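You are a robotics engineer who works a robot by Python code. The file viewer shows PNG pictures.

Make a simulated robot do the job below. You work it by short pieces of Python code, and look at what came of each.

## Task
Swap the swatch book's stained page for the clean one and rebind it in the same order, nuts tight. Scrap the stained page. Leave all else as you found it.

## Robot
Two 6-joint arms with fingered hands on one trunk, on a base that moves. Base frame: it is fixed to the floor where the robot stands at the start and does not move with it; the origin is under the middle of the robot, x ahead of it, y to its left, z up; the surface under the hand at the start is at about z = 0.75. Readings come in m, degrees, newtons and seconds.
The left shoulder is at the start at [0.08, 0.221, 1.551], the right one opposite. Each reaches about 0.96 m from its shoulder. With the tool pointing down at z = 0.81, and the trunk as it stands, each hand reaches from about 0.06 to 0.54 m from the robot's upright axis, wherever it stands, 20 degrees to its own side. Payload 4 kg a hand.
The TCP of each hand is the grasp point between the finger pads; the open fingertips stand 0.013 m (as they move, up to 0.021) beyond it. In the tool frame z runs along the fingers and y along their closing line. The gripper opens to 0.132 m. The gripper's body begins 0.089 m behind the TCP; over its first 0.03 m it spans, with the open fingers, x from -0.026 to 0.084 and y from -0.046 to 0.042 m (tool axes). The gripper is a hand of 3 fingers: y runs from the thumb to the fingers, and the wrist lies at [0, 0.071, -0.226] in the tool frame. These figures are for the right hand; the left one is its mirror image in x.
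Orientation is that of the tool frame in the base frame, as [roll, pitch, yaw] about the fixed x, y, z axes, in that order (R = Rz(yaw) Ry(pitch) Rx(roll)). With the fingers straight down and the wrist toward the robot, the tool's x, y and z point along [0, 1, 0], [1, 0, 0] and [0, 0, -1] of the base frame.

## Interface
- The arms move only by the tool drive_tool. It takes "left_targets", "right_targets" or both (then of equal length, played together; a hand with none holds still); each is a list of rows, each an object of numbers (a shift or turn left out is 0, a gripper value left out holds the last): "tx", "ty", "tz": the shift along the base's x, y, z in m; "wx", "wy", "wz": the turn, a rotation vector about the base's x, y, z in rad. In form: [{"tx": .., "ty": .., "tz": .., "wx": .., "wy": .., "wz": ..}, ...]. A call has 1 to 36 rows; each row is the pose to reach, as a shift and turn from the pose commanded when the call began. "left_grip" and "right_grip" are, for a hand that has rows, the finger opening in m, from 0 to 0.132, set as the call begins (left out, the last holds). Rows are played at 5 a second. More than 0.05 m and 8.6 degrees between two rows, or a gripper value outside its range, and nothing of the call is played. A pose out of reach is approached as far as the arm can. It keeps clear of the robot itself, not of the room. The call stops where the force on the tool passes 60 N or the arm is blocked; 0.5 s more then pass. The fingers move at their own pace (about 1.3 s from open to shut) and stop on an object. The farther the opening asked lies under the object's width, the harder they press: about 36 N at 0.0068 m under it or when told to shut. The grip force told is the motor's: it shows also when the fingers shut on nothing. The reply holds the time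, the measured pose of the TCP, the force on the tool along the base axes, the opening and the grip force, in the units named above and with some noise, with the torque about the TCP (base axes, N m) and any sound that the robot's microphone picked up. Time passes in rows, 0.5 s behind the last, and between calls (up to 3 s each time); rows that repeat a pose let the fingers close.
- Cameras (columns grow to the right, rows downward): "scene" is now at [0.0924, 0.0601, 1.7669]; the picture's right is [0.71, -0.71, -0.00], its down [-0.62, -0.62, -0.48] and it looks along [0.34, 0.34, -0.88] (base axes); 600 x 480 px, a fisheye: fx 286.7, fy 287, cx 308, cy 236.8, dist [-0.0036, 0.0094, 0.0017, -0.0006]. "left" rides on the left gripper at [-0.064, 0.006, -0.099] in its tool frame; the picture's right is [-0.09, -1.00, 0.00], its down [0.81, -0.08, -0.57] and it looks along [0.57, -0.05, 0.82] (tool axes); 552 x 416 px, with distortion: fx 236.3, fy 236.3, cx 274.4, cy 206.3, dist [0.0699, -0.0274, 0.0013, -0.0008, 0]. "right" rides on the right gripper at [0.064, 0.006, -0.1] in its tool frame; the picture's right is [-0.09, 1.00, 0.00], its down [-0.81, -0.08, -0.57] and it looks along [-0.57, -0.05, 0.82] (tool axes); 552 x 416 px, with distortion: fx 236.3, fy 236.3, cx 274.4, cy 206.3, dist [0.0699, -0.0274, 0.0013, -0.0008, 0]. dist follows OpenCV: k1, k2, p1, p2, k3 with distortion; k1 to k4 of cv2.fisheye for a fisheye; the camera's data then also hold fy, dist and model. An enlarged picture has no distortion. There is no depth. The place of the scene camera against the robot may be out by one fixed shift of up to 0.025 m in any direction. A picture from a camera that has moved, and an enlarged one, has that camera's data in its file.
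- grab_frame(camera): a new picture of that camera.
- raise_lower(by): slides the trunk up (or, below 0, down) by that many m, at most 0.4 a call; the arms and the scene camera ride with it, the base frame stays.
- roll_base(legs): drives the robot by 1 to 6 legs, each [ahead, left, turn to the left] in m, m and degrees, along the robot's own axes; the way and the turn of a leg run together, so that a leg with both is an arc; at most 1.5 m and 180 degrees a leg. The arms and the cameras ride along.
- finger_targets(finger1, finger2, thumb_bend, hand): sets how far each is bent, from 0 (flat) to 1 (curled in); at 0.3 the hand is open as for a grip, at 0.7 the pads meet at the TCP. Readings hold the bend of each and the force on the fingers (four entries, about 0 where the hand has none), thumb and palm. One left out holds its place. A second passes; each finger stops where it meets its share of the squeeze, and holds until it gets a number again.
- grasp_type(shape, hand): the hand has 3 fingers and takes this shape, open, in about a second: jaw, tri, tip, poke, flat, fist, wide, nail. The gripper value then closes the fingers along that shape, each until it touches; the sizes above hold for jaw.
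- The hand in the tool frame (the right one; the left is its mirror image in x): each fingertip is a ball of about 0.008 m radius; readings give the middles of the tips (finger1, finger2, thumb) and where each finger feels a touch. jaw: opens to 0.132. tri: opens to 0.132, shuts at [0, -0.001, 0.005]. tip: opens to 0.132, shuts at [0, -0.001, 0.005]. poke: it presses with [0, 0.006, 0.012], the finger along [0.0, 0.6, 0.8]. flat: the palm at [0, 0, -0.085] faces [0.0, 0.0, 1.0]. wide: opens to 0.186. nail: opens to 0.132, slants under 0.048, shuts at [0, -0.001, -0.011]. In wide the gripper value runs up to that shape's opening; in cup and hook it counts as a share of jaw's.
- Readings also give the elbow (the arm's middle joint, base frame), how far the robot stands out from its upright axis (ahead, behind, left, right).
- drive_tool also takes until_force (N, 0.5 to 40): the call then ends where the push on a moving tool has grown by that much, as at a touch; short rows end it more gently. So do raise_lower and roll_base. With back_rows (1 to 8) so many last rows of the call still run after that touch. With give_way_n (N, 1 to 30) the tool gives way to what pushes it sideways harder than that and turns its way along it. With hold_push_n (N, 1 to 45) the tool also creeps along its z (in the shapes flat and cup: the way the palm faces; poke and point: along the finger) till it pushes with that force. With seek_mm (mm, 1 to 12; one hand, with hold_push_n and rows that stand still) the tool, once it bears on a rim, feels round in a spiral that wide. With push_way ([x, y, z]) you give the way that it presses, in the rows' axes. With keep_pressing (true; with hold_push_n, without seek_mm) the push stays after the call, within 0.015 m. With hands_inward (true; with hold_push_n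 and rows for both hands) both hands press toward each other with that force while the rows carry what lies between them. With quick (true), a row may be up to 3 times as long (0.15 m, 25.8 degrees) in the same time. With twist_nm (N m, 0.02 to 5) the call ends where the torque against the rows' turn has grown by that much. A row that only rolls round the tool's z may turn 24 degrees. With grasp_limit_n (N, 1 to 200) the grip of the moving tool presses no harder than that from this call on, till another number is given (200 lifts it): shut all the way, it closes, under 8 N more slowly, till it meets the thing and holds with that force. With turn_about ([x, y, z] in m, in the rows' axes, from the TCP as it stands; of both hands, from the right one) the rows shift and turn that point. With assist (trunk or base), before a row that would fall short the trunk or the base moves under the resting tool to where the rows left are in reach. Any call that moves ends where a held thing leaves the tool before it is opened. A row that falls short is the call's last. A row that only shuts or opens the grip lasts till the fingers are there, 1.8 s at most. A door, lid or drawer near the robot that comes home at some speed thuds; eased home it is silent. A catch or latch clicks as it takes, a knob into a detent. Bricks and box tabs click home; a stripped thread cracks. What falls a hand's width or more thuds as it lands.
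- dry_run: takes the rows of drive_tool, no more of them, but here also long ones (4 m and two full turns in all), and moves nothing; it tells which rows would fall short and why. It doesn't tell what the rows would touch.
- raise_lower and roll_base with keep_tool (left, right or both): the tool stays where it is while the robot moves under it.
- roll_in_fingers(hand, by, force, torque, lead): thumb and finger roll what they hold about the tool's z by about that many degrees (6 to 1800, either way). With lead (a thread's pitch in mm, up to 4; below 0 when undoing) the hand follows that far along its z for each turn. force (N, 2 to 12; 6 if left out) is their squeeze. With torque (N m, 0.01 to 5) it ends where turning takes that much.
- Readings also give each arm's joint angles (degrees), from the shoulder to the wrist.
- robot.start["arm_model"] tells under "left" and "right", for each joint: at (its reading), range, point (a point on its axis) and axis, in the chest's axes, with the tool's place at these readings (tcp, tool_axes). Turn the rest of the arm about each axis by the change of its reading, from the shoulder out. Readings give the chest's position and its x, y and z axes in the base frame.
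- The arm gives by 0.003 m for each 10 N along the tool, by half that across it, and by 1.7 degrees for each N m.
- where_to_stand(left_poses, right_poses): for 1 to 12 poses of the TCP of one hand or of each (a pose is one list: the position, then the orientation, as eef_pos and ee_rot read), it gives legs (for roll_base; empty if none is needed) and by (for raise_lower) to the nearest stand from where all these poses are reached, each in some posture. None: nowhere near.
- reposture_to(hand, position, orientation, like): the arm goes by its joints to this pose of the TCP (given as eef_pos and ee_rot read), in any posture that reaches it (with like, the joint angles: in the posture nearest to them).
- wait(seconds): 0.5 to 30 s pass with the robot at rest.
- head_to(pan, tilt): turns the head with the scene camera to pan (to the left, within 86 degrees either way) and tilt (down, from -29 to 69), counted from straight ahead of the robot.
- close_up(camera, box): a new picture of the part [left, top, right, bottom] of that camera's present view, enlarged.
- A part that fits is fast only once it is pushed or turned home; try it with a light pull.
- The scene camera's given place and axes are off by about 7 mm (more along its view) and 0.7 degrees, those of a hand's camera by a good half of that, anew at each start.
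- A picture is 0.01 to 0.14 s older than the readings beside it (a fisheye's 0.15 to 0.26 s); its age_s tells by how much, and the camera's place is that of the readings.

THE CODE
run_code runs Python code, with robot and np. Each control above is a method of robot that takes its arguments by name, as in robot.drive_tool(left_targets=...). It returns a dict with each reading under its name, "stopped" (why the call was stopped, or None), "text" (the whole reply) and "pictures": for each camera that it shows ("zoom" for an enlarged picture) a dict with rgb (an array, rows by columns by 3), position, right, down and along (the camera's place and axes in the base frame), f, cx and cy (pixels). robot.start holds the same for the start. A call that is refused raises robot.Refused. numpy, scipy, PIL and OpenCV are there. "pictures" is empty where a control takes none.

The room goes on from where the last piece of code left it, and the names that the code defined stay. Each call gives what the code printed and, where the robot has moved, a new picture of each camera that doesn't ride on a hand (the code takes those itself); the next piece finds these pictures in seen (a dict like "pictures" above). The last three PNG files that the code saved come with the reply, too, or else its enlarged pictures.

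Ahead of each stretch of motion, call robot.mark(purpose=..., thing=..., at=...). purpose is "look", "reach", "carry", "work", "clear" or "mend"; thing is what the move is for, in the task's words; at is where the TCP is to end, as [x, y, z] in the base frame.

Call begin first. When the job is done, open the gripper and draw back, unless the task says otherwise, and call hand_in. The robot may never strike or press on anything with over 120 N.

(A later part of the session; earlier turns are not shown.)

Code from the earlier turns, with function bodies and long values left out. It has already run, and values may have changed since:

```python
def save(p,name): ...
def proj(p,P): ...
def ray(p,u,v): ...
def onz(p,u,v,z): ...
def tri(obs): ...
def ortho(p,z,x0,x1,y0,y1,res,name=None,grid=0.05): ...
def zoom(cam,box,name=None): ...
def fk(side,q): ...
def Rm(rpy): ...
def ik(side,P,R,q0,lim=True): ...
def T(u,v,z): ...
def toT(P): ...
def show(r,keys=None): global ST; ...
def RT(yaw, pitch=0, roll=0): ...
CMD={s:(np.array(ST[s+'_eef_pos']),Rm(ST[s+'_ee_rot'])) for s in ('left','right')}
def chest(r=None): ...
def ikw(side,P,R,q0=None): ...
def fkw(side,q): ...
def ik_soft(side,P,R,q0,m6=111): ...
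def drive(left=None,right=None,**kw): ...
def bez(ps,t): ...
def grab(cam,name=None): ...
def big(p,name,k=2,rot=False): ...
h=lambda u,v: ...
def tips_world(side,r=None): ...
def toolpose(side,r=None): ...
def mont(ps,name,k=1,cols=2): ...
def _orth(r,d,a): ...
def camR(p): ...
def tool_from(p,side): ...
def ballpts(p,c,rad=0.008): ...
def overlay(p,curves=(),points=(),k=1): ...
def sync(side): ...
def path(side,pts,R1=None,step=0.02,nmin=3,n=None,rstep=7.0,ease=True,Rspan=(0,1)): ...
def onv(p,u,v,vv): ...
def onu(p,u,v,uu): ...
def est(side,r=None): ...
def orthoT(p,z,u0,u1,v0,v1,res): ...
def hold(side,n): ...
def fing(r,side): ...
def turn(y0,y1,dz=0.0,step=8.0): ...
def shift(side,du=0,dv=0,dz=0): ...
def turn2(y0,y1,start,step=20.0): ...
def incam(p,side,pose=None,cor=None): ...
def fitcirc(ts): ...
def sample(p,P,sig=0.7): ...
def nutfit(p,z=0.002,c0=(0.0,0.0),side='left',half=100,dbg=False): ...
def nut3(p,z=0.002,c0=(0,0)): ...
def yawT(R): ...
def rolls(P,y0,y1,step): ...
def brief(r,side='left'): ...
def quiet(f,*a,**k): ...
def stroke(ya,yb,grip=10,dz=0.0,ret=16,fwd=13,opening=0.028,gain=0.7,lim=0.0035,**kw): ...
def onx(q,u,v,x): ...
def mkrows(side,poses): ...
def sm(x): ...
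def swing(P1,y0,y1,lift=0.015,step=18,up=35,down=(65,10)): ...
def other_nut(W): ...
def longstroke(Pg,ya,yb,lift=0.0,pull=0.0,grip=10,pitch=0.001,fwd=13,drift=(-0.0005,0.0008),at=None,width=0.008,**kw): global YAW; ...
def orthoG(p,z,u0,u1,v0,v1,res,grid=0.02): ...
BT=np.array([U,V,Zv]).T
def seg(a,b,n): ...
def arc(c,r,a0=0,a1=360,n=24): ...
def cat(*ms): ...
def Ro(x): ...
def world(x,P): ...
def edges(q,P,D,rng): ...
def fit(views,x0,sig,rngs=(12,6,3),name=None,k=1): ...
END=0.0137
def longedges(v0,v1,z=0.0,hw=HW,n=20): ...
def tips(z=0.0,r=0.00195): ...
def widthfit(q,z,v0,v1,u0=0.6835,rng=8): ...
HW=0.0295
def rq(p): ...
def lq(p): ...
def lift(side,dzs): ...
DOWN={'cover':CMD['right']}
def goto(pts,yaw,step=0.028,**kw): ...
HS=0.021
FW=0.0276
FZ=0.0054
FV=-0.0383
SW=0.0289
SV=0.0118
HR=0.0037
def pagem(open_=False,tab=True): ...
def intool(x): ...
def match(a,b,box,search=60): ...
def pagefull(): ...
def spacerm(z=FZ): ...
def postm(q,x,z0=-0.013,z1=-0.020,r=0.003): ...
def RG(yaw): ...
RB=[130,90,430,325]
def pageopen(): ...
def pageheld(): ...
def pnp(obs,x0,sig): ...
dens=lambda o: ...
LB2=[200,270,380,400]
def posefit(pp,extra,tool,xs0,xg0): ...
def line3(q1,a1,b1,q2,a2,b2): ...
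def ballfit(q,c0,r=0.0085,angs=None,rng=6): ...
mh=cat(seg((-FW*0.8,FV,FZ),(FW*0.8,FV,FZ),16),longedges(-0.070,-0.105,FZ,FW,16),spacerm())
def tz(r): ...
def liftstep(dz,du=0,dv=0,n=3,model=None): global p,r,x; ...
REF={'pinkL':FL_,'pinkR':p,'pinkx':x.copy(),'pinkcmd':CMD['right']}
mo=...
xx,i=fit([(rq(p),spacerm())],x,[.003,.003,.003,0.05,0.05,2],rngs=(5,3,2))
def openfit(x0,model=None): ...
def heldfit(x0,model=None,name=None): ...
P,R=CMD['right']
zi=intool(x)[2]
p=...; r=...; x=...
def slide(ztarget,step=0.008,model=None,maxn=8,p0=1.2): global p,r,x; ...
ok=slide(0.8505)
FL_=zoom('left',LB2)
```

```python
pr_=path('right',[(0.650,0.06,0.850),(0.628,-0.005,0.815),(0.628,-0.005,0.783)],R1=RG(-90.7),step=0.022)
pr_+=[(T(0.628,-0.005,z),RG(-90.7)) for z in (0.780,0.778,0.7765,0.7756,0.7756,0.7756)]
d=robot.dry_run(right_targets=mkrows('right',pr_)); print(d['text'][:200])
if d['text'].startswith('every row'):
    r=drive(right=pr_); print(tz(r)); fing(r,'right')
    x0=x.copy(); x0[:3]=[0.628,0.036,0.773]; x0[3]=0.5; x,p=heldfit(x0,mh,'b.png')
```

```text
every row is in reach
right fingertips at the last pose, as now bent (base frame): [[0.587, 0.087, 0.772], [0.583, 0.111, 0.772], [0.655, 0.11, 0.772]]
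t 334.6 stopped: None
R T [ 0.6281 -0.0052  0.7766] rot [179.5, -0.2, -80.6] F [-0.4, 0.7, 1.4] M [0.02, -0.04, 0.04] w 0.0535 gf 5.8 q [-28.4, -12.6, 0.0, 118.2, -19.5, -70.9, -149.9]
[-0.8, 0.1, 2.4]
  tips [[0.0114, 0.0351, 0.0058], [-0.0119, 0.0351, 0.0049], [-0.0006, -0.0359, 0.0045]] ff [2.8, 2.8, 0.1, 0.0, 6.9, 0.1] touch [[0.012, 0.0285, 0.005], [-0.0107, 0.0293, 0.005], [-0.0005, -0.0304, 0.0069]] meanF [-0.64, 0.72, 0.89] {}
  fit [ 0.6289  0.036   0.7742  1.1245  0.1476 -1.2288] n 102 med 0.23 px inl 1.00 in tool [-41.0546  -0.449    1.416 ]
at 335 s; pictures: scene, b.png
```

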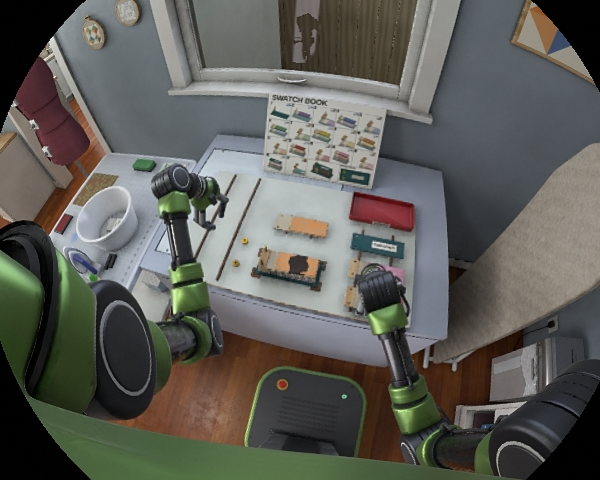

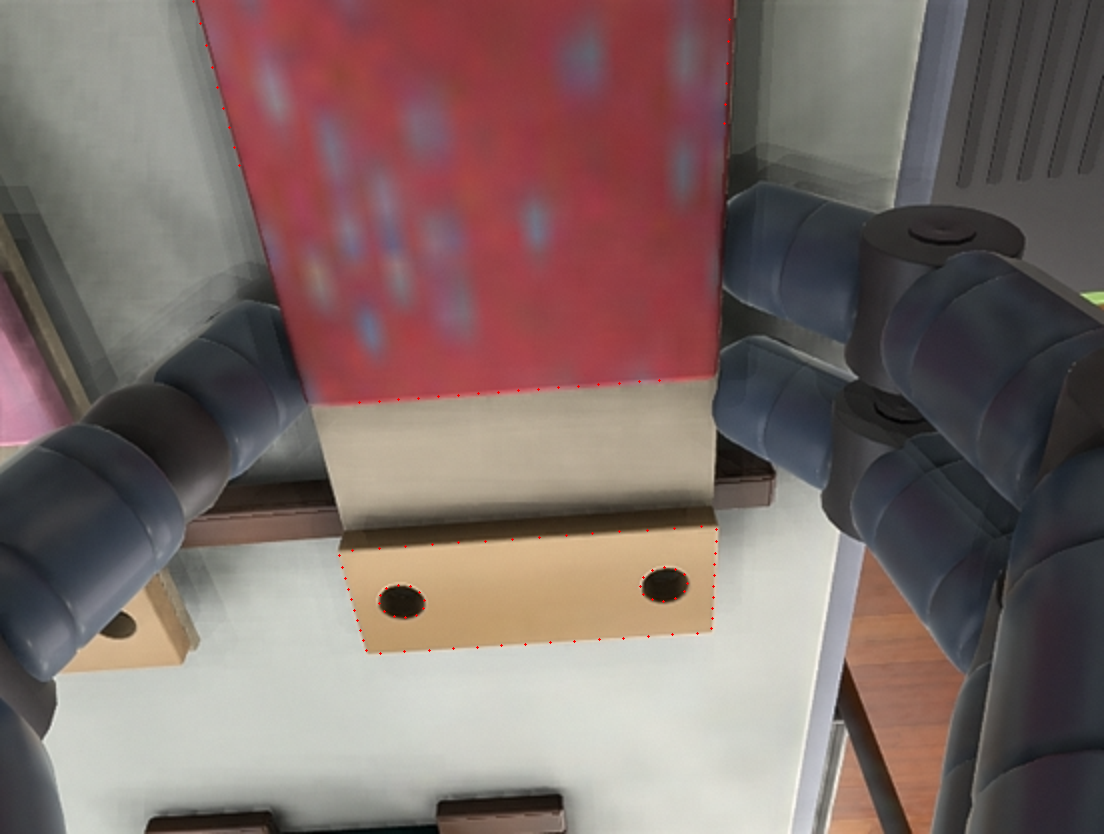

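```python
DOWN['red']=(T(0.628,-0.005,0.7756),RG(-90.7))
robot.mark(purpose='clear',thing='red page',at=[float(v) for v in T(0.628,-0.005,0.795)])
r=quiet(drive,right=lift('right',[0.0,0.0005,0.002,0.008,0.018]),right_grip=0.068); print(r['stopped'])
x0=x.copy(); x0[2]=0.7725; x0[3]=0; xr,p0_=openfit(x0); big(p0_,'c.png')
robot.mark(purpose='reach',thing='spacer on the stained page',at=[float(v) for v in T(0.6833,0.298,0.8095)])
pr_=path('right',[(0.635,0.02,0.830),(0.682,0.20,0.842),(0.6833,0.298,0.828),(0.6833,0.298,0.8098)],R1=RG(-90.6),step=0.026)
r=drive(right=pr_+[pr_[-1]])
RB3=[150,40,410,236]
p=zoom('right',RB3); ms=spacerm()
x,i=fit([(rq(p),ms)],[0.683,0.2985,0.8018,0,0,-1],[.004,.004,.003,0.05,0.05,2],rngs=(12,6,3),name='b.png',k=2); print(x,i,intool(x)*1e3)
FL_=zoom('left',LB2); big(FL_,'a.png')
```

```text
None
  open fit [ 0.6287  0.0368  0.7733 -0.0091  0.1433 -0.9771] n 109 med 0.22 px inl 0.98 in tool [-41.7893  -0.4801  20.2617]
t 340.9 stopped: None
R T [0.6828 0.2973 0.811 ] rot [179.4, -0.3, -80.6] F [-0.4, -0.2, 0.5] M [-0.02, -0.04, -0.02] w 0.068 gf 0.1 q [-54.3, 26.5, 0.0, 75.5, -32.4, -79.0, -125.0]
[ 0.6821  0.2972  0.8028 -0.0008  0.0005  0.2458] n 62 med 0.20 px inl 0.90 [0.8442 1.0641 7.0535]
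at 341 s; pictures: scene, c.png, b.png, a.png
```

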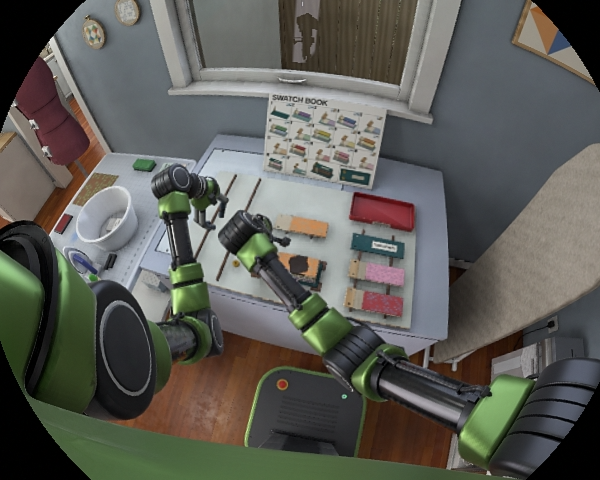

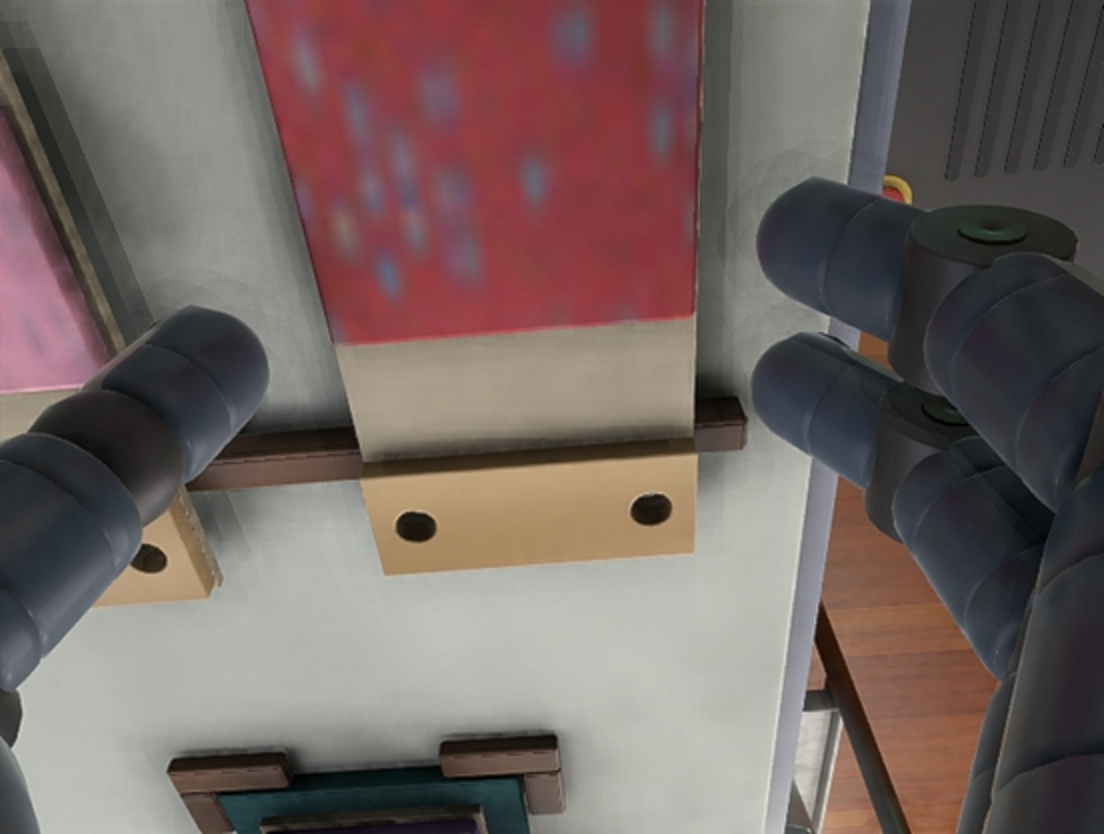

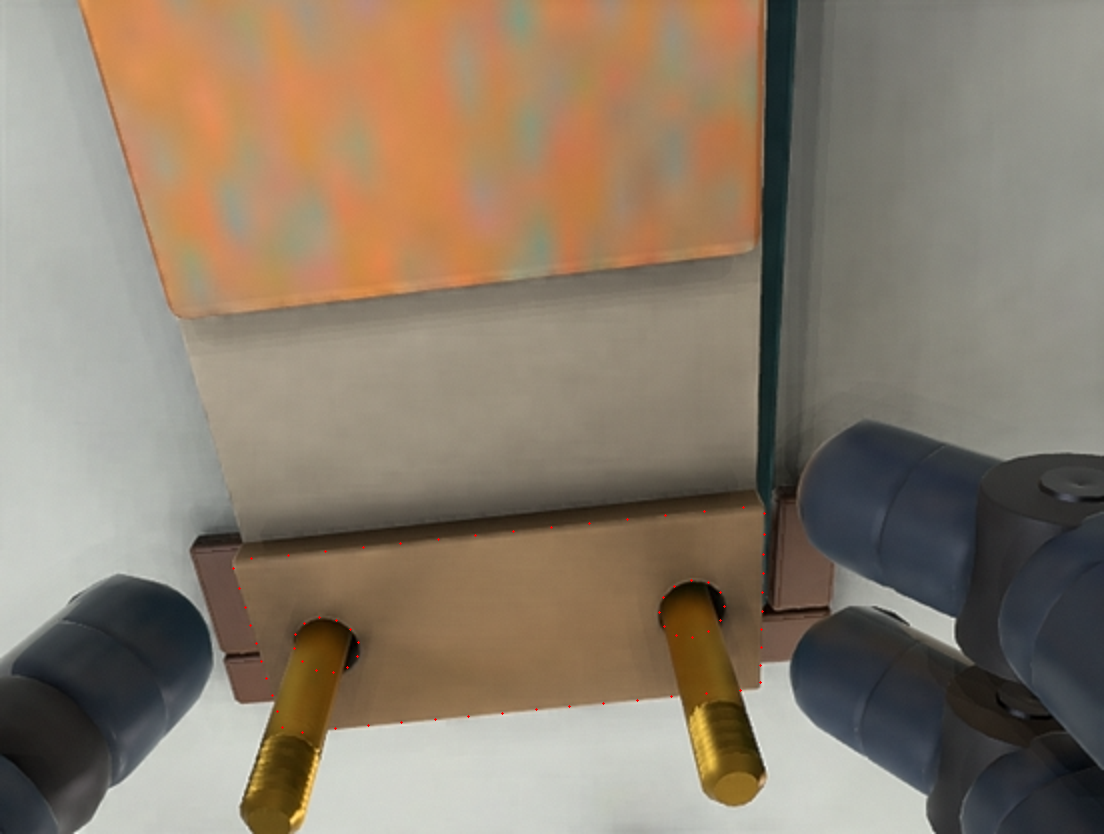

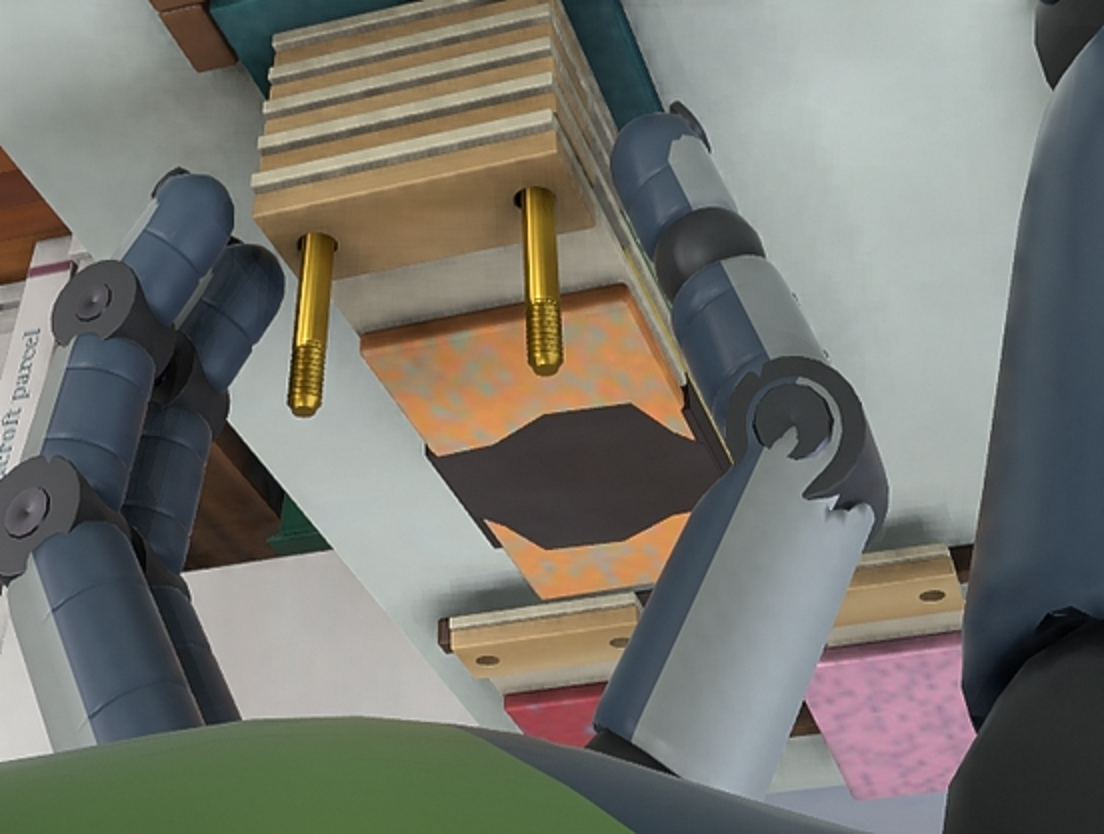

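```python
P,R=CMD['right']; r=quiet(drive,right=[(P+T(-0.0004,0,0.0014),R)]*2,right_grip=0.063); print(toT(r['right_eef_pos']))
z_=FZ
ms2=cat(longedges(-SV*0.8,SV*0.8,z_,SW,10),seg((-0.016,SV,z_),(0.016,SV,z_),14),seg((-SW*0.9,-SV,0),(SW*0.9,-SV,0),16),arc((-HS,0,z_),HR,n=12),arc((HS,0,z_),HR,n=12))
p=zoom('right',RB3); x,i=fit([(rq(p),ms2)],x,[.004,.004,.003,0.05,0.05,2],rngs=(10,5,2.5),name='b.png',k=2); print(x,i,intool(x)*1e3)
```

```text
[0.6824 0.2978 0.8119]
[ 0.6829  0.2971  0.8029 -0.005  -0.0004  0.2478] n 67 med 0.42 px inl 0.91 [ 0.8595 -0.1583  8.3287]
at 342 s; pictures: scene, b.png
```

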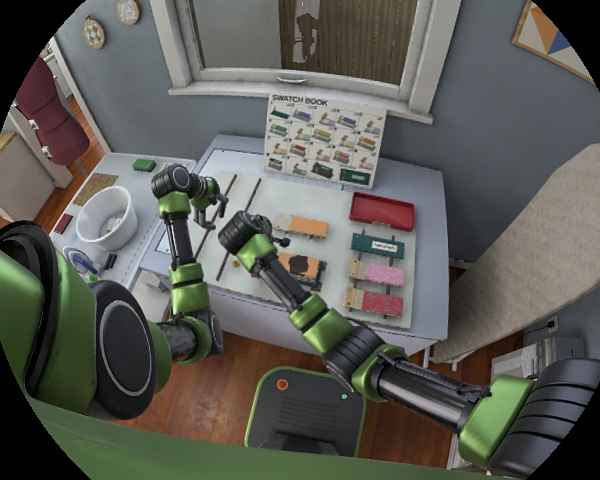

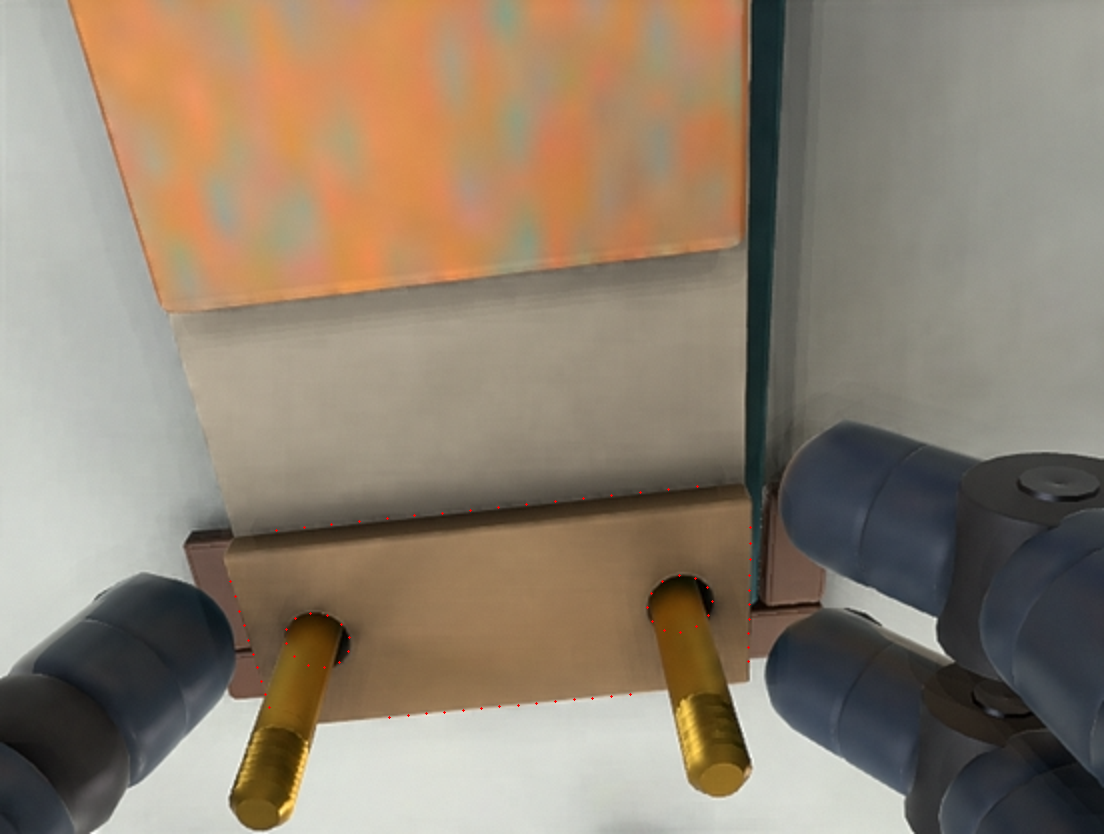

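```python
r=drive(right=hold('right',4),right_grip=0.051,grasp_limit_n=3.5); fing(r,'right'); print(tz(r))
ms3=cat(seg((-0.016,SV,z_),(0.016,SV,z_),14),seg((-SW*0.8,-SV,0),(SW*0.8,-SV,0),16),seg((-SW,-0.004,z_),(-SW,0.004,z_),5),arc((-HS,0,z_),HR,n=16),arc((HS,0,z_),HR,n=16))
p=zoom('right',RB3); x,i=fit([(rq(p),ms3)],x,[.004,.004,.001,0.05,0.05,2],rngs=(10,5,2.5),name='b.png',k=2); print(x,i,intool(x)*1e3)
FL_=zoom('left',LB2); big(FL_,'a.png')
```

```text
t 343.0 stopped: None
R T [0.6825 0.2979 0.812 ] rot [179.4, -0.2, -80.6] F [0.6, -0.1, -0.8] M [0.0, 0.01, 0.0] w 0.0555 gf 3.3 q [-54.4, 26.4, 0.0, 75.8, -32.4, -79.2, -124.9]
  tips [[0.012, 0.0344, 0.0052], [-0.012, 0.0352, 0.005], [0.0, -0.0368, 0.0042]] ff [1.6, 1.9, 0.0, 0.0, 3.4, 0.0] touch [[0.011, 0.0281, 0.0051], [-0.0106, 0.0287, 0.0054], [-0.0004, -0.0286, 0.0038]] meanF [0.07, 0.01, 0.08] {}
[-0.1, 0.4, -0.4]
[ 0.683   0.2972  0.8031 -0.0086 -0.0005  0.0898] n 60 med 0.30 px inl 0.93 [ 0.7477 -0.2222  8.1398]
at 343 s; pictures: scene, b.png, a.png
```

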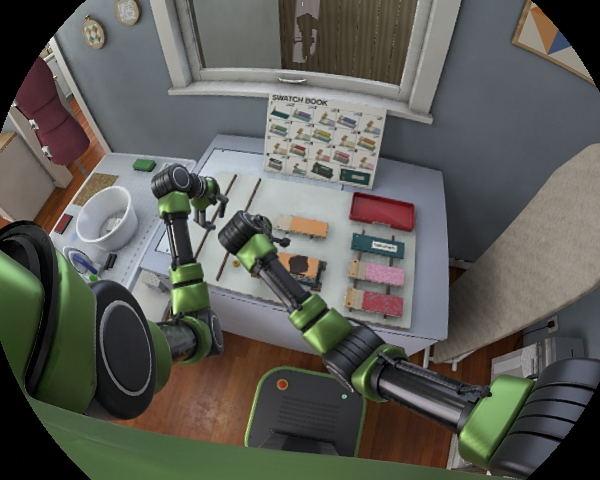

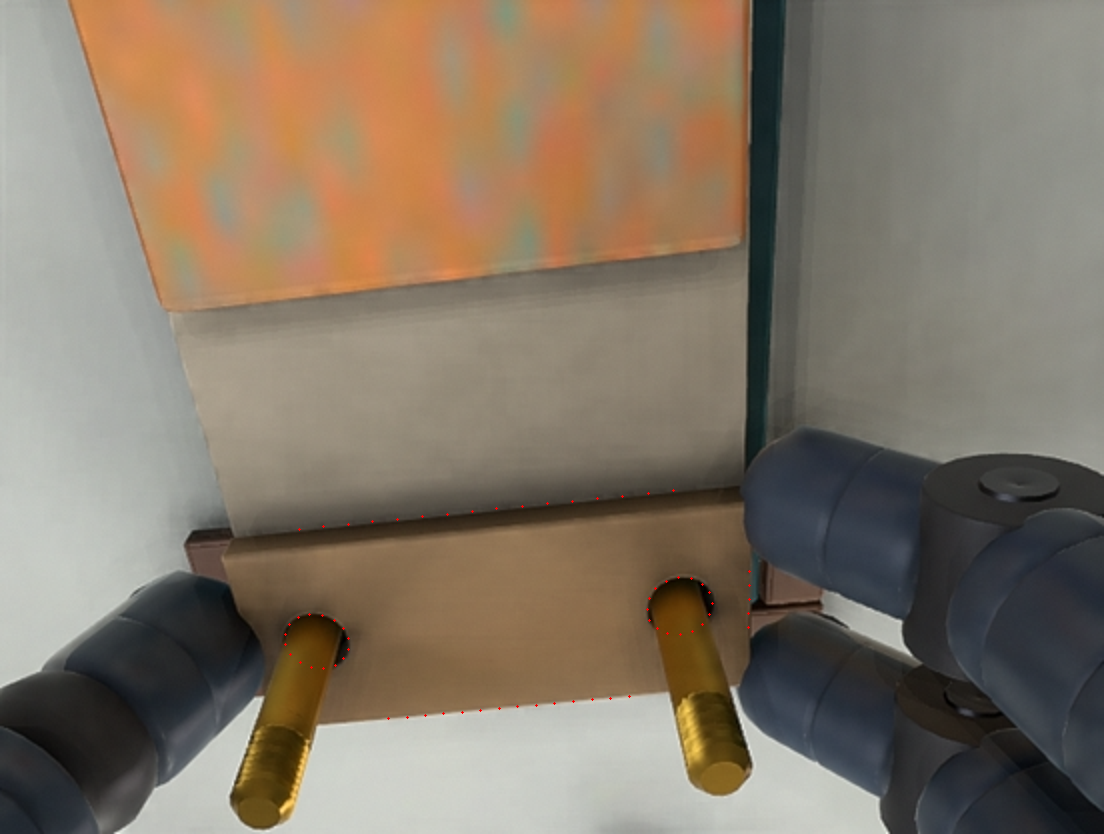

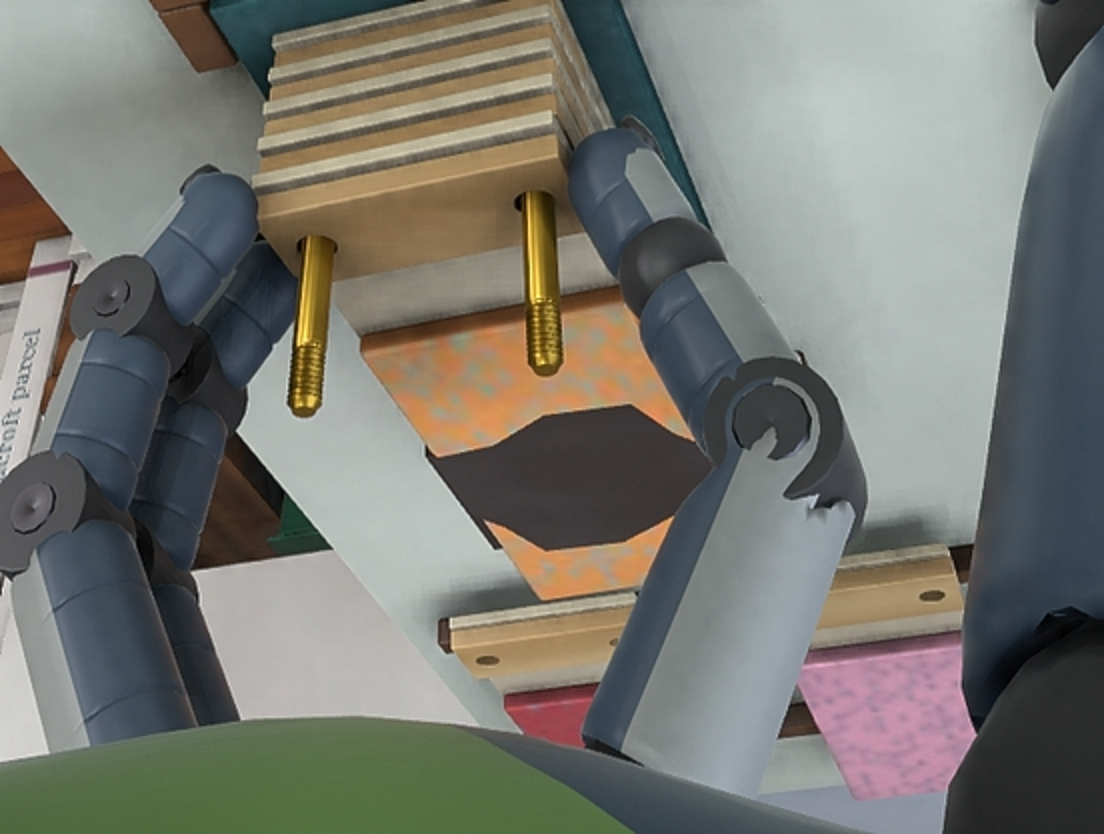

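```python
def spfit(x0,name=None):
    p=zoom('right',RB3); x,i=fit([(rq(p),ms3)],x0,[.004,.004,.001,0.5,0.5,2],rngs=(10,5,2.5),name=name,k=2); print('  fit',x,i,intool(x)*1e3); return x,p
robot.mark(purpose='carry',thing='spacer, onto the clean page',at=[float(v) for v in T(0.842,0.303,0.781)])
d=np.array([0.0003,0]); ok=True
for dz in (0.008,0.011,0.012,0.013):
    P,R=CMD['right']; D=T(d[0],d[1],0); r=quiet(drive,right=[(P+D+[0,0,dz*f],R) for f in (0.25,0.65,1,1,1)])
    x0=x.copy(); x0[:3]+=[d[0],d[1],dz]; x,p=spfit(x0); F=BT.T@np.array(r['right_mean force'] or r['right_wrist_force'])
    print('   ',r['stopped'],toT(r['right_eef_pos']),'meanF',F.round(2),r['right_touch'],r['right_grip_width'])
    if r['stopped'] or abs(intool(x)[0]-0.0007)>0.0016 or np.linalg.norm(F)>2.2: ok=False; break
    d=np.clip(np.where(np.abs(F[:2])>0.6,F[:2]*0.0007,0),-0.0011,0.0011)
print(ok); big(p,'b.png'); FL_=zoom('left',LB2); big(FL_,'a.png')
```

```text
fit [ 0.6831  0.297   0.8105 -0.0892  0.0189 -0.4531] n 62 med 0.20 px inl 0.94 [ 0.9771 -0.0383  8.6786]
    None [0.6836 0.2988 0.8199] meanF [-0.17 -0.88 -0.71] [[0.0121, 0.0283, 0.0049], [-0.0117, 0.0297, 0.0053], [-0.0002, -0.0284, 0.0041]] 0.0555
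  fit [ 0.6829  0.2966  0.8215 -0.1331 -0.0285 -0.0047] n 65 med 0.30 px inl 0.83 [0.7645 0.1684 8.6749]
    None [0.6835 0.2985 0.8298] meanF [-0.23 -0.39 -0.26] [[0.0109, 0.0289, 0.0046], [-0.0114, 0.0283, 0.0055], [0.0005, -0.0288, 0.0029]] 0.0555
  fit [ 0.6831  0.2965  0.8341 -0.3113 -0.0848  0.07  ] n 67 med 0.24 px inl 0.97 [ 0.89   -0.0117  8.1237]
    None [0.6833 0.2973 0.8419] meanF [ 0.16 -0.22  0.03] [[0.0105, 0.0292, 0.0053], [-0.0111, 0.0285, 0.0051], [0.0001, -0.0285, 0.0036]] 0.0555
  fit [ 0.6832  0.2965  0.8471 -0.4587 -0.1179  0.0002] n 66 med 0.28 px inl 0.95 [ 0.8877 -0.0604  8.1209]
    None [0.6839 0.2966 0.8559] meanF [0.01 0.04 0.11] [[0.011, 0.0289, 0.0055], [-0.0112, 0.029, 0.0051], [-0.0005, -0.0296, 0.0039]] 0.0555
True
at 348 s; pictures: scene, b.png, a.png
```

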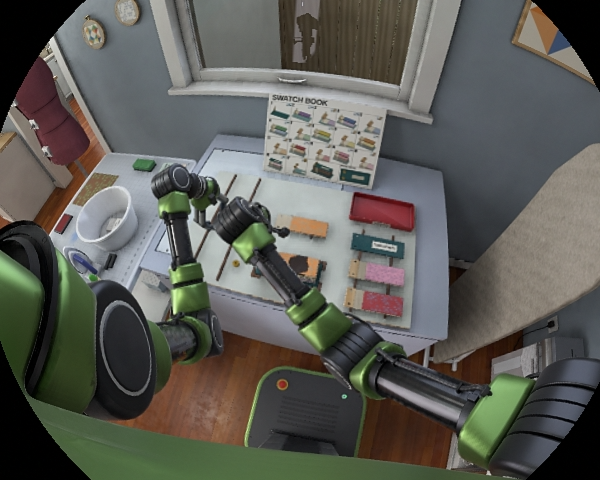

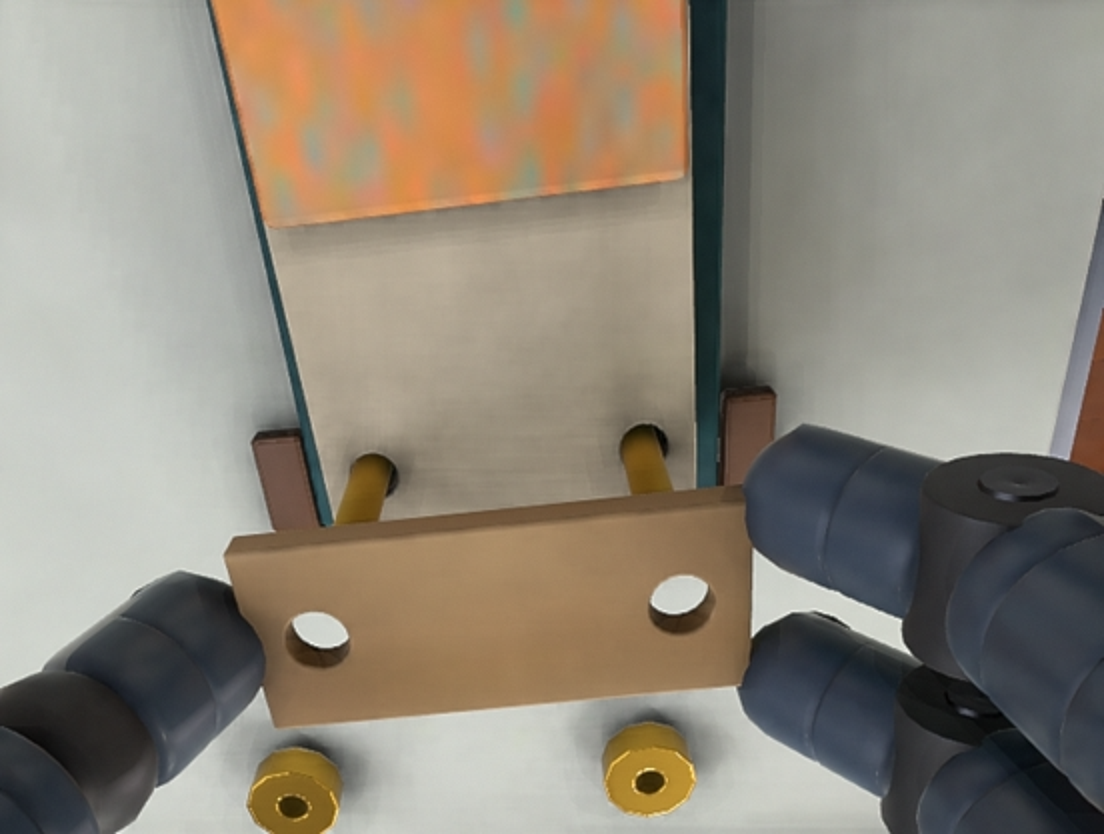

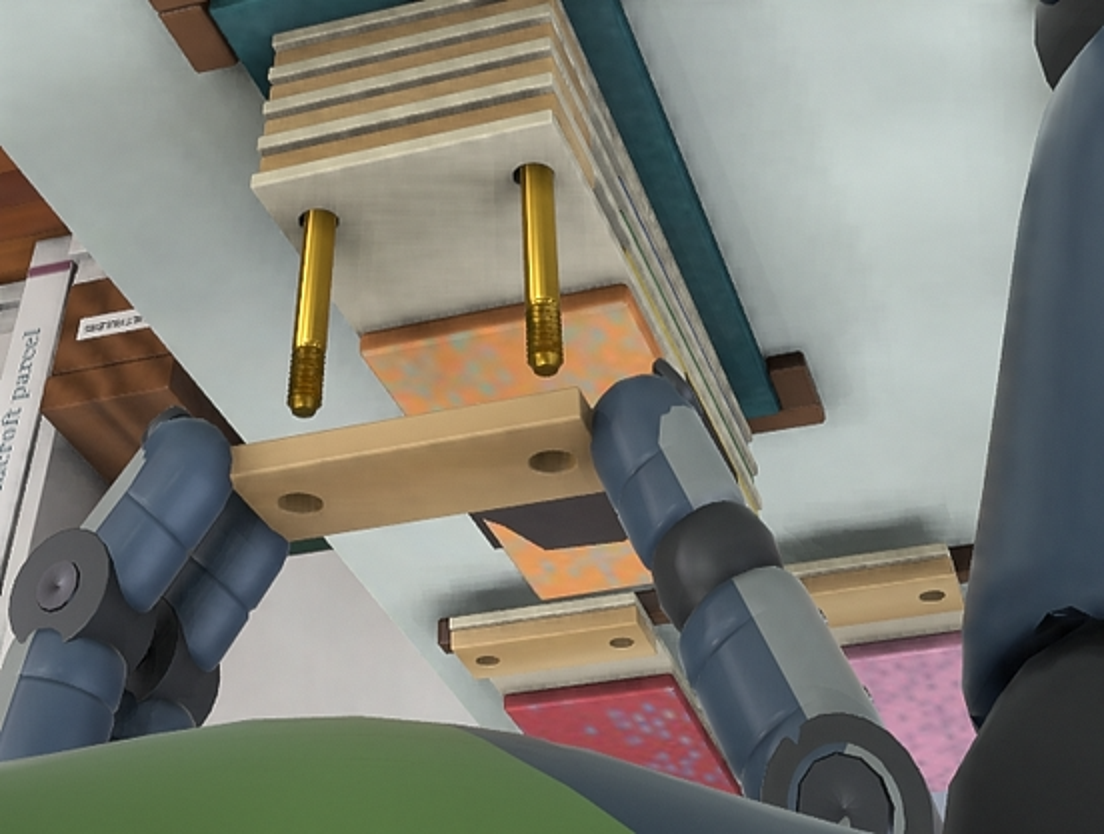

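```python
SPT=intool(x); SPx=x.copy(); SPcmd=CMD['right']
pr_=path('right',[(0.78,0.301,0.852),(0.842,0.303,0.835),(0.842,0.303,0.822)],step=0.022)
d=robot.dry_run(right_targets=mkrows('right',pr_+[(T(0.842,0.303,0.78),pr_[-1][1])])); print(d['text'][:200])
if d['text'].startswith('every row'):
    r=drive(right=pr_+[pr_[-1]])
    p=zoom('right',[140,10,420,221]); big(p,'b.png'); pl=grab('left'); big(pl,'a.png')
```

```text
right hand would fall short: row 12 (row 12: the arm is stretched; short by 0.007 m and 0.0 degrees; the last pose is in reach with the trunk moved by -0.05 m; with assist the robot looks for a place
at 348 s; pictures: scene
```

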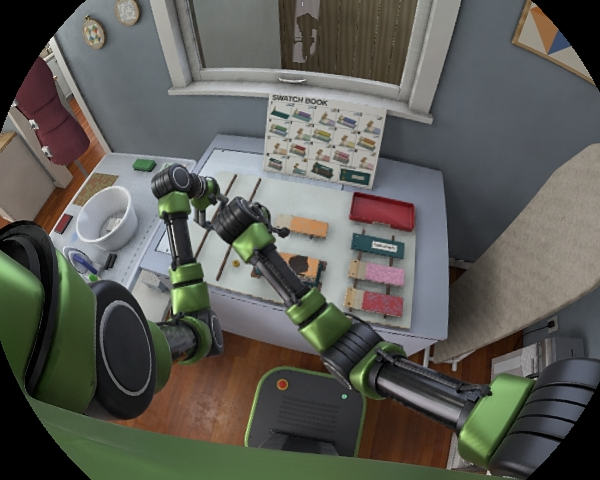

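```python
am=robot.start['arm_model']
for s in ('left','right'):
    js=am[s]['joints'] if isinstance(am[s],dict) and 'joints' in am[s] else am[s]
    try: print(s,[j['range'] for j in js])
    except Exception as e: print(am[s])
R_=CMD['right'][1]
for pt in ((0.842,0.26,0.7755),(0.842,0.26,0.80),(0.842,0.303,0.78),(0.955,-0.01,0.80),(0.955,0.02,0.80),(0.955,0.02,0.78)):
    print(pt,robot.dry_run(right_targets=mkrows('right',[(T(*pt),R_)]))['text'][:260].replace('\n',' '))
```

```text
{'at': [36.23, 16.98, 0.0, 66.56, -24.84, -115.3, -40.51], 'range': [[-107.0, 107.0], [-66.0, 124.0], [0.0, 0.0], [2.0, 147.0], [-164.0, 164.0], [-115.0, 115.0], [-172.0, 172.0]], 'point': [[0.0754, 0.2182, 0.1043], [0.0757, 0.2184, 0.0007], [0.1025, 0.238, -0.1068], [0.1942, 0.3051, -0.3464], [0.2787, 0.3669, -0.3961], [0.4652, 0.5035, -0.4215], [0.4204, 0.5037, -0.4754]], 'axis': [[-0.0028, -0.0016, 1.0], [0.591, -0.8067, 0.0004], [0.0, 0.0, 0.0], [0.591, -0.8067, 0.0004], [-0.8019, -0.5874, 0.1094], [0.4993, -0.7594, -0.4172], [0.6393, -0.0021, 0.769]], 'slides': [False, False, False, False, False, False, False], 'tcp': [0.3955, 0.5041, -0.6475], 'tool_axes': [[0.0003, 1.0, 0.0025], [1.0, -0.0003, 0.0046], [0.0046, 0.0025, -1.0]]}
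{'at': [-28.66, 45.6, 0.0, 35.26, 19.98, -115.71, 31.69], 'range': [[-107.0, 107.0], [-66.0, 124.0], [0.0, 0.0], [2.0, 147.0], [-164.0, 164.0], [-115.0, 115.0], [-172.0, 172.0]], 'point': [[0.0754, -0.2234, 0.1036], [0.0757, -0.2233, 0.0], [0.1464, -0.1846, -0.0785], [0.3347, -0.0817, -0.2343], [0.4244, -0.0327, -0.2888], [0.626, 0.0775, -0.325], [0.5812, 0.0776, -0.3789]], 'axis': [[0.0028, 0.0016, -1.0], [0.4796, -0.8775, 0.0], [0.0, 0.0, 0.0], [0.4796, -0.8775, 0.0], [0.8668, 0.4737, -0.1557], [0.404, -0.8502, -0.3376], [-0.6393, 0.0015, -0.7689]], 'slides': [False, False, False, False, False, False, False], 'tcp': [0.5563, 0.078, -0.551], 'tool_axes': [[-0.0001, 1.0, 0.002], [1.0, 0.0001, 0.0045], [0.0045, 0.002, -1.0]]}
(0.842, 0.26, 0.7755) every row is in reach right fingertips at the last pose, as now bent (base frame): [[0.751, 0.385, 0.771], [0.747, 0.409, 0.771], [0.82, 0.409, 0.772]]
(0.842, 0.26, 0.8) every row is in reach right fingertips at the last pose, as now bent (base frame): [[0.751, 0.385, 0.796], [0.747, 0.409, 0.796], [0.82, 0.409, 0.796]]
(0.842, 0.303, 0.78) right hand would fall short: row 1 (row 1: the arm is stretched; short by 0.005 m and 0.0 degrees; the last pose is in reach with the trunk moved by -0.05 m; with assist the robot looks for a place from which the rows are in reach) right fingertips at the last
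(0.955, -0.01, 0.8) every row is in reach right fingertips at the last pose, as now bent (base frame): [[0.909, 0.139, 0.796], [0.906, 0.162, 0.796], [0.979, 0.162, 0.796]]
(0.955, 0.02, 0.8) every row is in reach right fingertips at the last pose, as now bent (base frame): [[0.904, 0.168, 0.796], [0.9, 0.192, 0.796], [0.973, 0.192, 0.796]]
(0.955, 0.02, 0.78) every row is in reach right fingertips at the last pose, as now bent (base frame): [[0.904, 0.168, 0.776], [0.9, 0.192, 0.776], [0.973, 0.192, 0.776]]
at 348 s; pictures: scene
```

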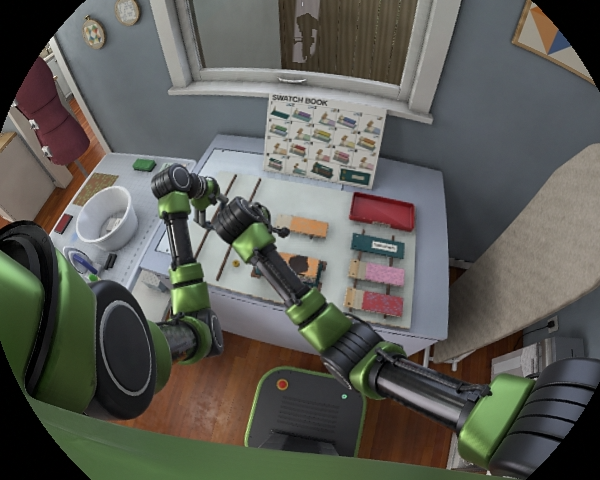

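```python
for side,pt,R0_ in (('right',(0.842,0.303,0.78),R_),('right',(0.683,0.255,0.855),R_),('right',(0.628,-0.005,0.83),R_),('right',(0.955,0.02,0.83),R_),('right',(0.814,-0.008,0.776),R_),('left',(0.745,0.465,0.862),CMD['left'][1])):
    print(side,pt,ikw(side,T(*pt)+[0,0,0.05],R0_))
```

```text
right (0.842, 0.303, 0.78) (array([ -42.965 ,   51.2277,    0.    ,   34.961 ,  -30.6864,  -59.6757, -126.4473]), np.float64(2.0897321732147476e-09))
right (0.683, 0.255, 0.855) (array([ -51.3433,   25.2457,    0.    ,   93.6789,  -30.1579,  -92.1295, -136.0063]), np.float64(6.664423612781064e-10))
right (0.628, -0.005, 0.83) (array([ -28.1328,   -6.7746,    0.    ,  131.0145,  -18.0338,  -88.8116, -156.1626]), np.float64(4.634987187990735e-09))
right (0.955, 0.02, 0.83) (array([ -15.3862,   40.1074,    0.    ,   63.9778,  -11.3305,  -66.4173, -162.4913]), np.float64(7.423694212563875e-13))
right (0.814, -0.008, 0.776) (array([ -16.8245,   15.0914,    0.    ,   95.0778,  -11.8027,  -72.6532, -162.3548]), np.float64(2.7369141463420824e-14))
left (0.745, 0.465, 0.862) (array([ 26.8722,  15.0865,   0.    , 110.3796,  30.8701, -97.2148, 139.4367]), np.float64(1.3733210059434513e-12))
at 348 s; pictures: none, as the robot has not moved
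```

```python
pr_=path('right',[(0.74,0.299,0.866),(0.842,0.303,0.872)],step=0.024)
r=drive(right=pr_)
r=robot.raise_lower(by=-0.05,keep_tool='left'); show(r); print(r['chest position'])
CMD['right']=(CMD['right'][0]-[0,0,0.05],CMD['right'][1])
p=zoom('right',[140,10,420,221]); big(p,'b.png'); FL_=zoom('left',LB2); big(FL_,'a.png')
```

```text
t 350.3 stopped: None
R T [0.8426 0.3034 0.8716] rot [179.3, -0.3, -80.6] F [0.7, 0.3, -0.4] M [-0.03, -0.02, -0.01] w 0.0555 gf 3.6 q [-43.2, 49.0, 0.0, 46.4, -28.8, -67.8, -131.3]
t 351.7 stopped: None
L T [0.7468 0.4645 0.8624] rot [180.0, 0.1, -104.9] F [-0.4, -0.2, 0.0] M [-0.02, 0.01, 0.0] w 0.0274 gf 0.0 q [26.7, 14.5, 0.0, 111.3, 30.7, -97.1, 139.6]
R T [0.843  0.3041 0.8225] rot [179.4, -0.3, -80.6] F [0.3, 0.2, -0.9] M [-0.01, 0.02, 0.0] w 0.0555 gf 3.2 q [-43.2, 49.1, 0.0, 46.1, -28.9, -67.5, -131.1]
[0.2048, 0.1124, 1.2738]
at 352 s; pictures: scene, b.png, a.png
```

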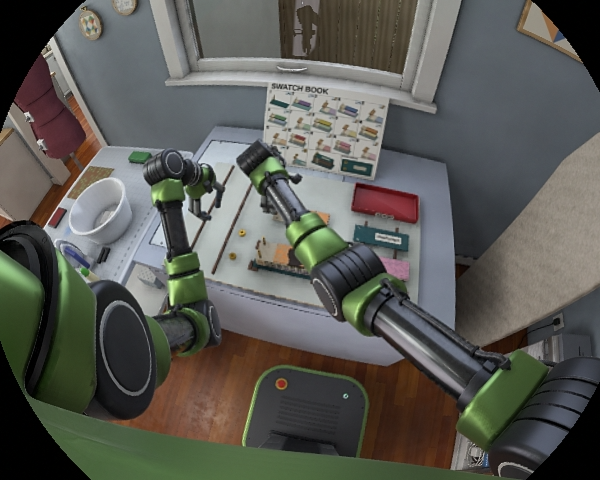

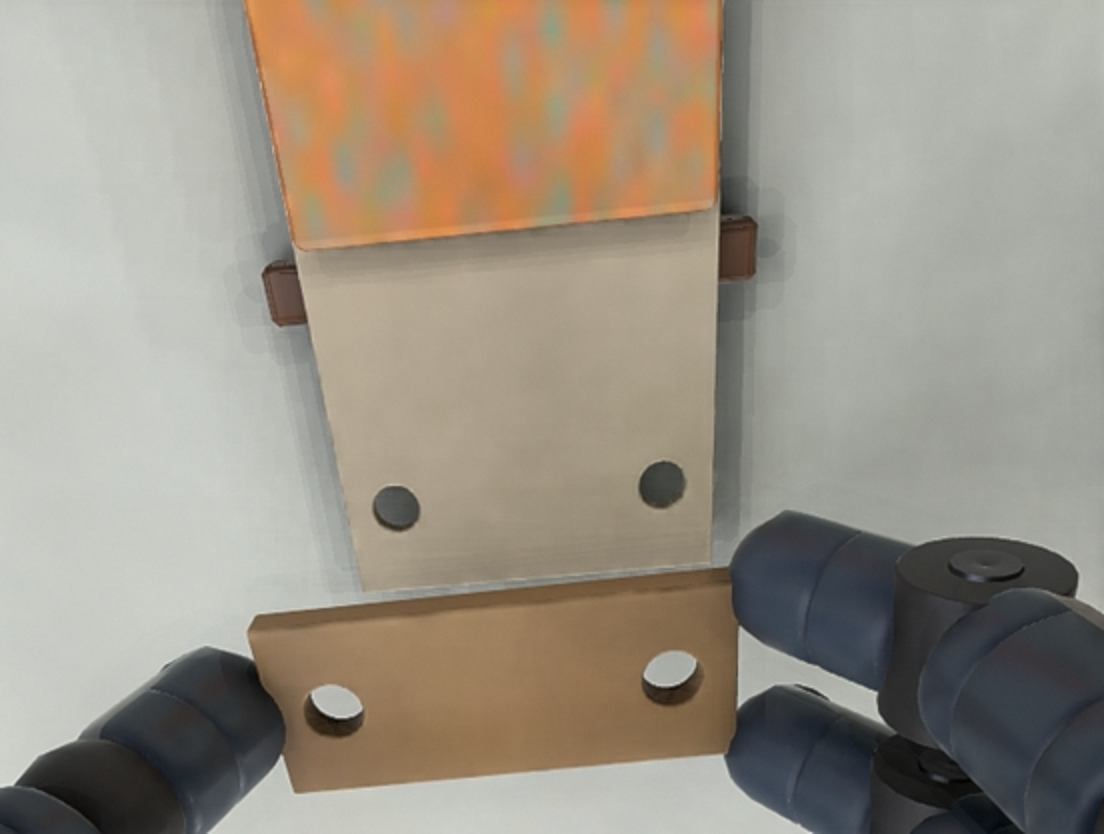

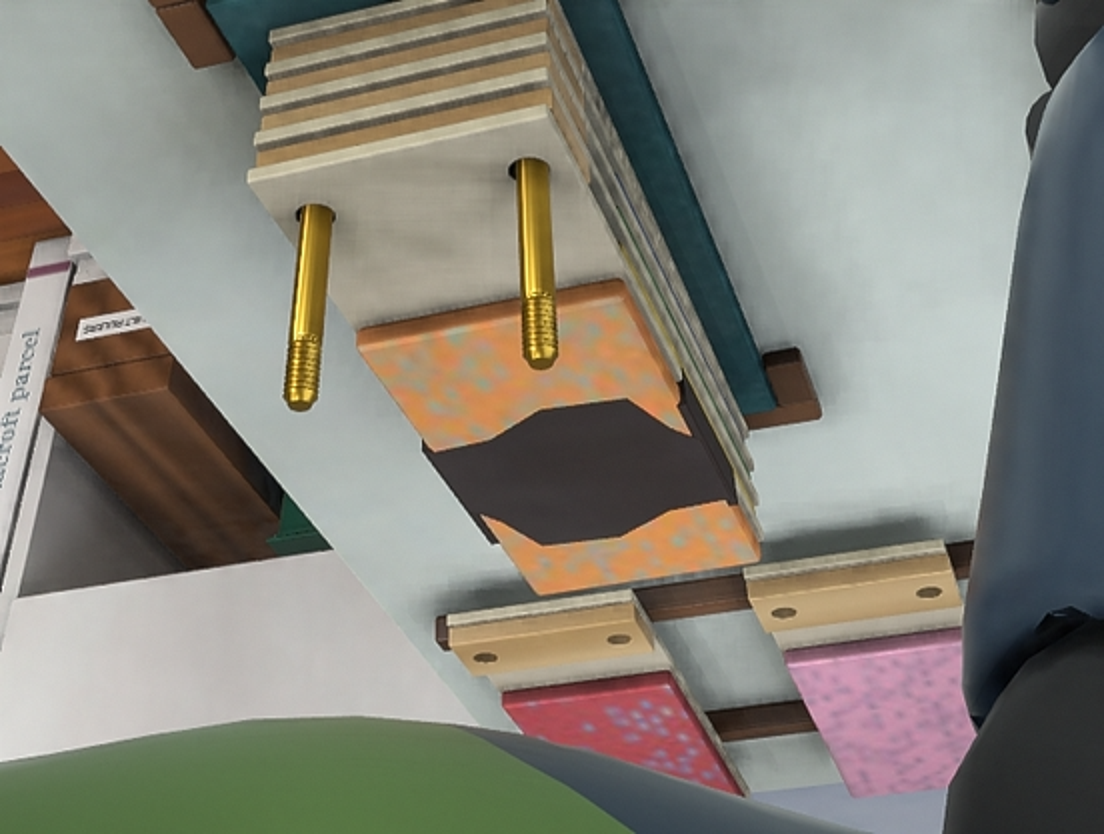

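```python
mc=cat(seg((-FW*0.9,FV,FZ),(FW*0.9,FV,FZ),16),seg((FW,-0.04,FZ),(FW,-0.062,FZ),8),seg((-FW,-0.04,FZ),(-FW,-0.062,FZ),8),longedges(-0.025,0.011,0,HW,10),seg((-HW*0.9,END,0),(HW*0.9,END,0),12),arc((-HS,0,0),HR,n=16),arc((HS,0,0),HR,n=16))
q=rq(p)
xc0,e=pnp([(q,(-HS,0,0),h(662,484)),(q,(HS,0,0),h(396,508)),(q,(HW,END,0),h(363,592)),(q,(-HW,END,0),h(711,563)),(q,(FW,FV,FZ),h(295,251)),(q,(-FW,FV,FZ),h(716,210))],np.array([0.842,0.303,0.770,0,0,0]),[1,1,1,0.05,0.05,99]); print(xc0,e)
xc,i=fit([(q,mc)],xc0,[.004,.004,.003,0.3,0.3,2],rngs=(5,3,2),name='b.png',k=2); print('clean',xc,i)
x0=SPx.copy(); x0[:3]+=toT(CMD['right'][0]-SPcmd[0]); x,i=fit([(q,ms3)],x0,[.004,.004,.001,0.5,0.5,2],rngs=(6,4,2.5)); print('spacer',x,i,intool(x)*1e3)
for uv in ((755,222),(755,280),(265,265),(272,324)): print(toT(onz(q,*h(*uv),xc[2]-0.0025)))
```

```text
[ 0.8373  0.2942  0.7714 -0.0073  0.0004 -1.0074] 1.421580407607678
clean [ 0.8373  0.2943  0.771  -0.1629  0.0157 -1.0309] n 95 med 0.35 px inl 0.96
spacer [ 0.842   0.3021  0.814  -0.5534 -0.1139  0.0234] n 67 med 0.24 px inl 0.91 [ 0.9107 -0.0978  8.0174]
[0.8018 0.2596 0.7685]
[0.8016 0.2669 0.7685]
[0.8711 0.2577 0.7685]
[0.8721 0.2653 0.7685]
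at 352 s; pictures: b.png
```

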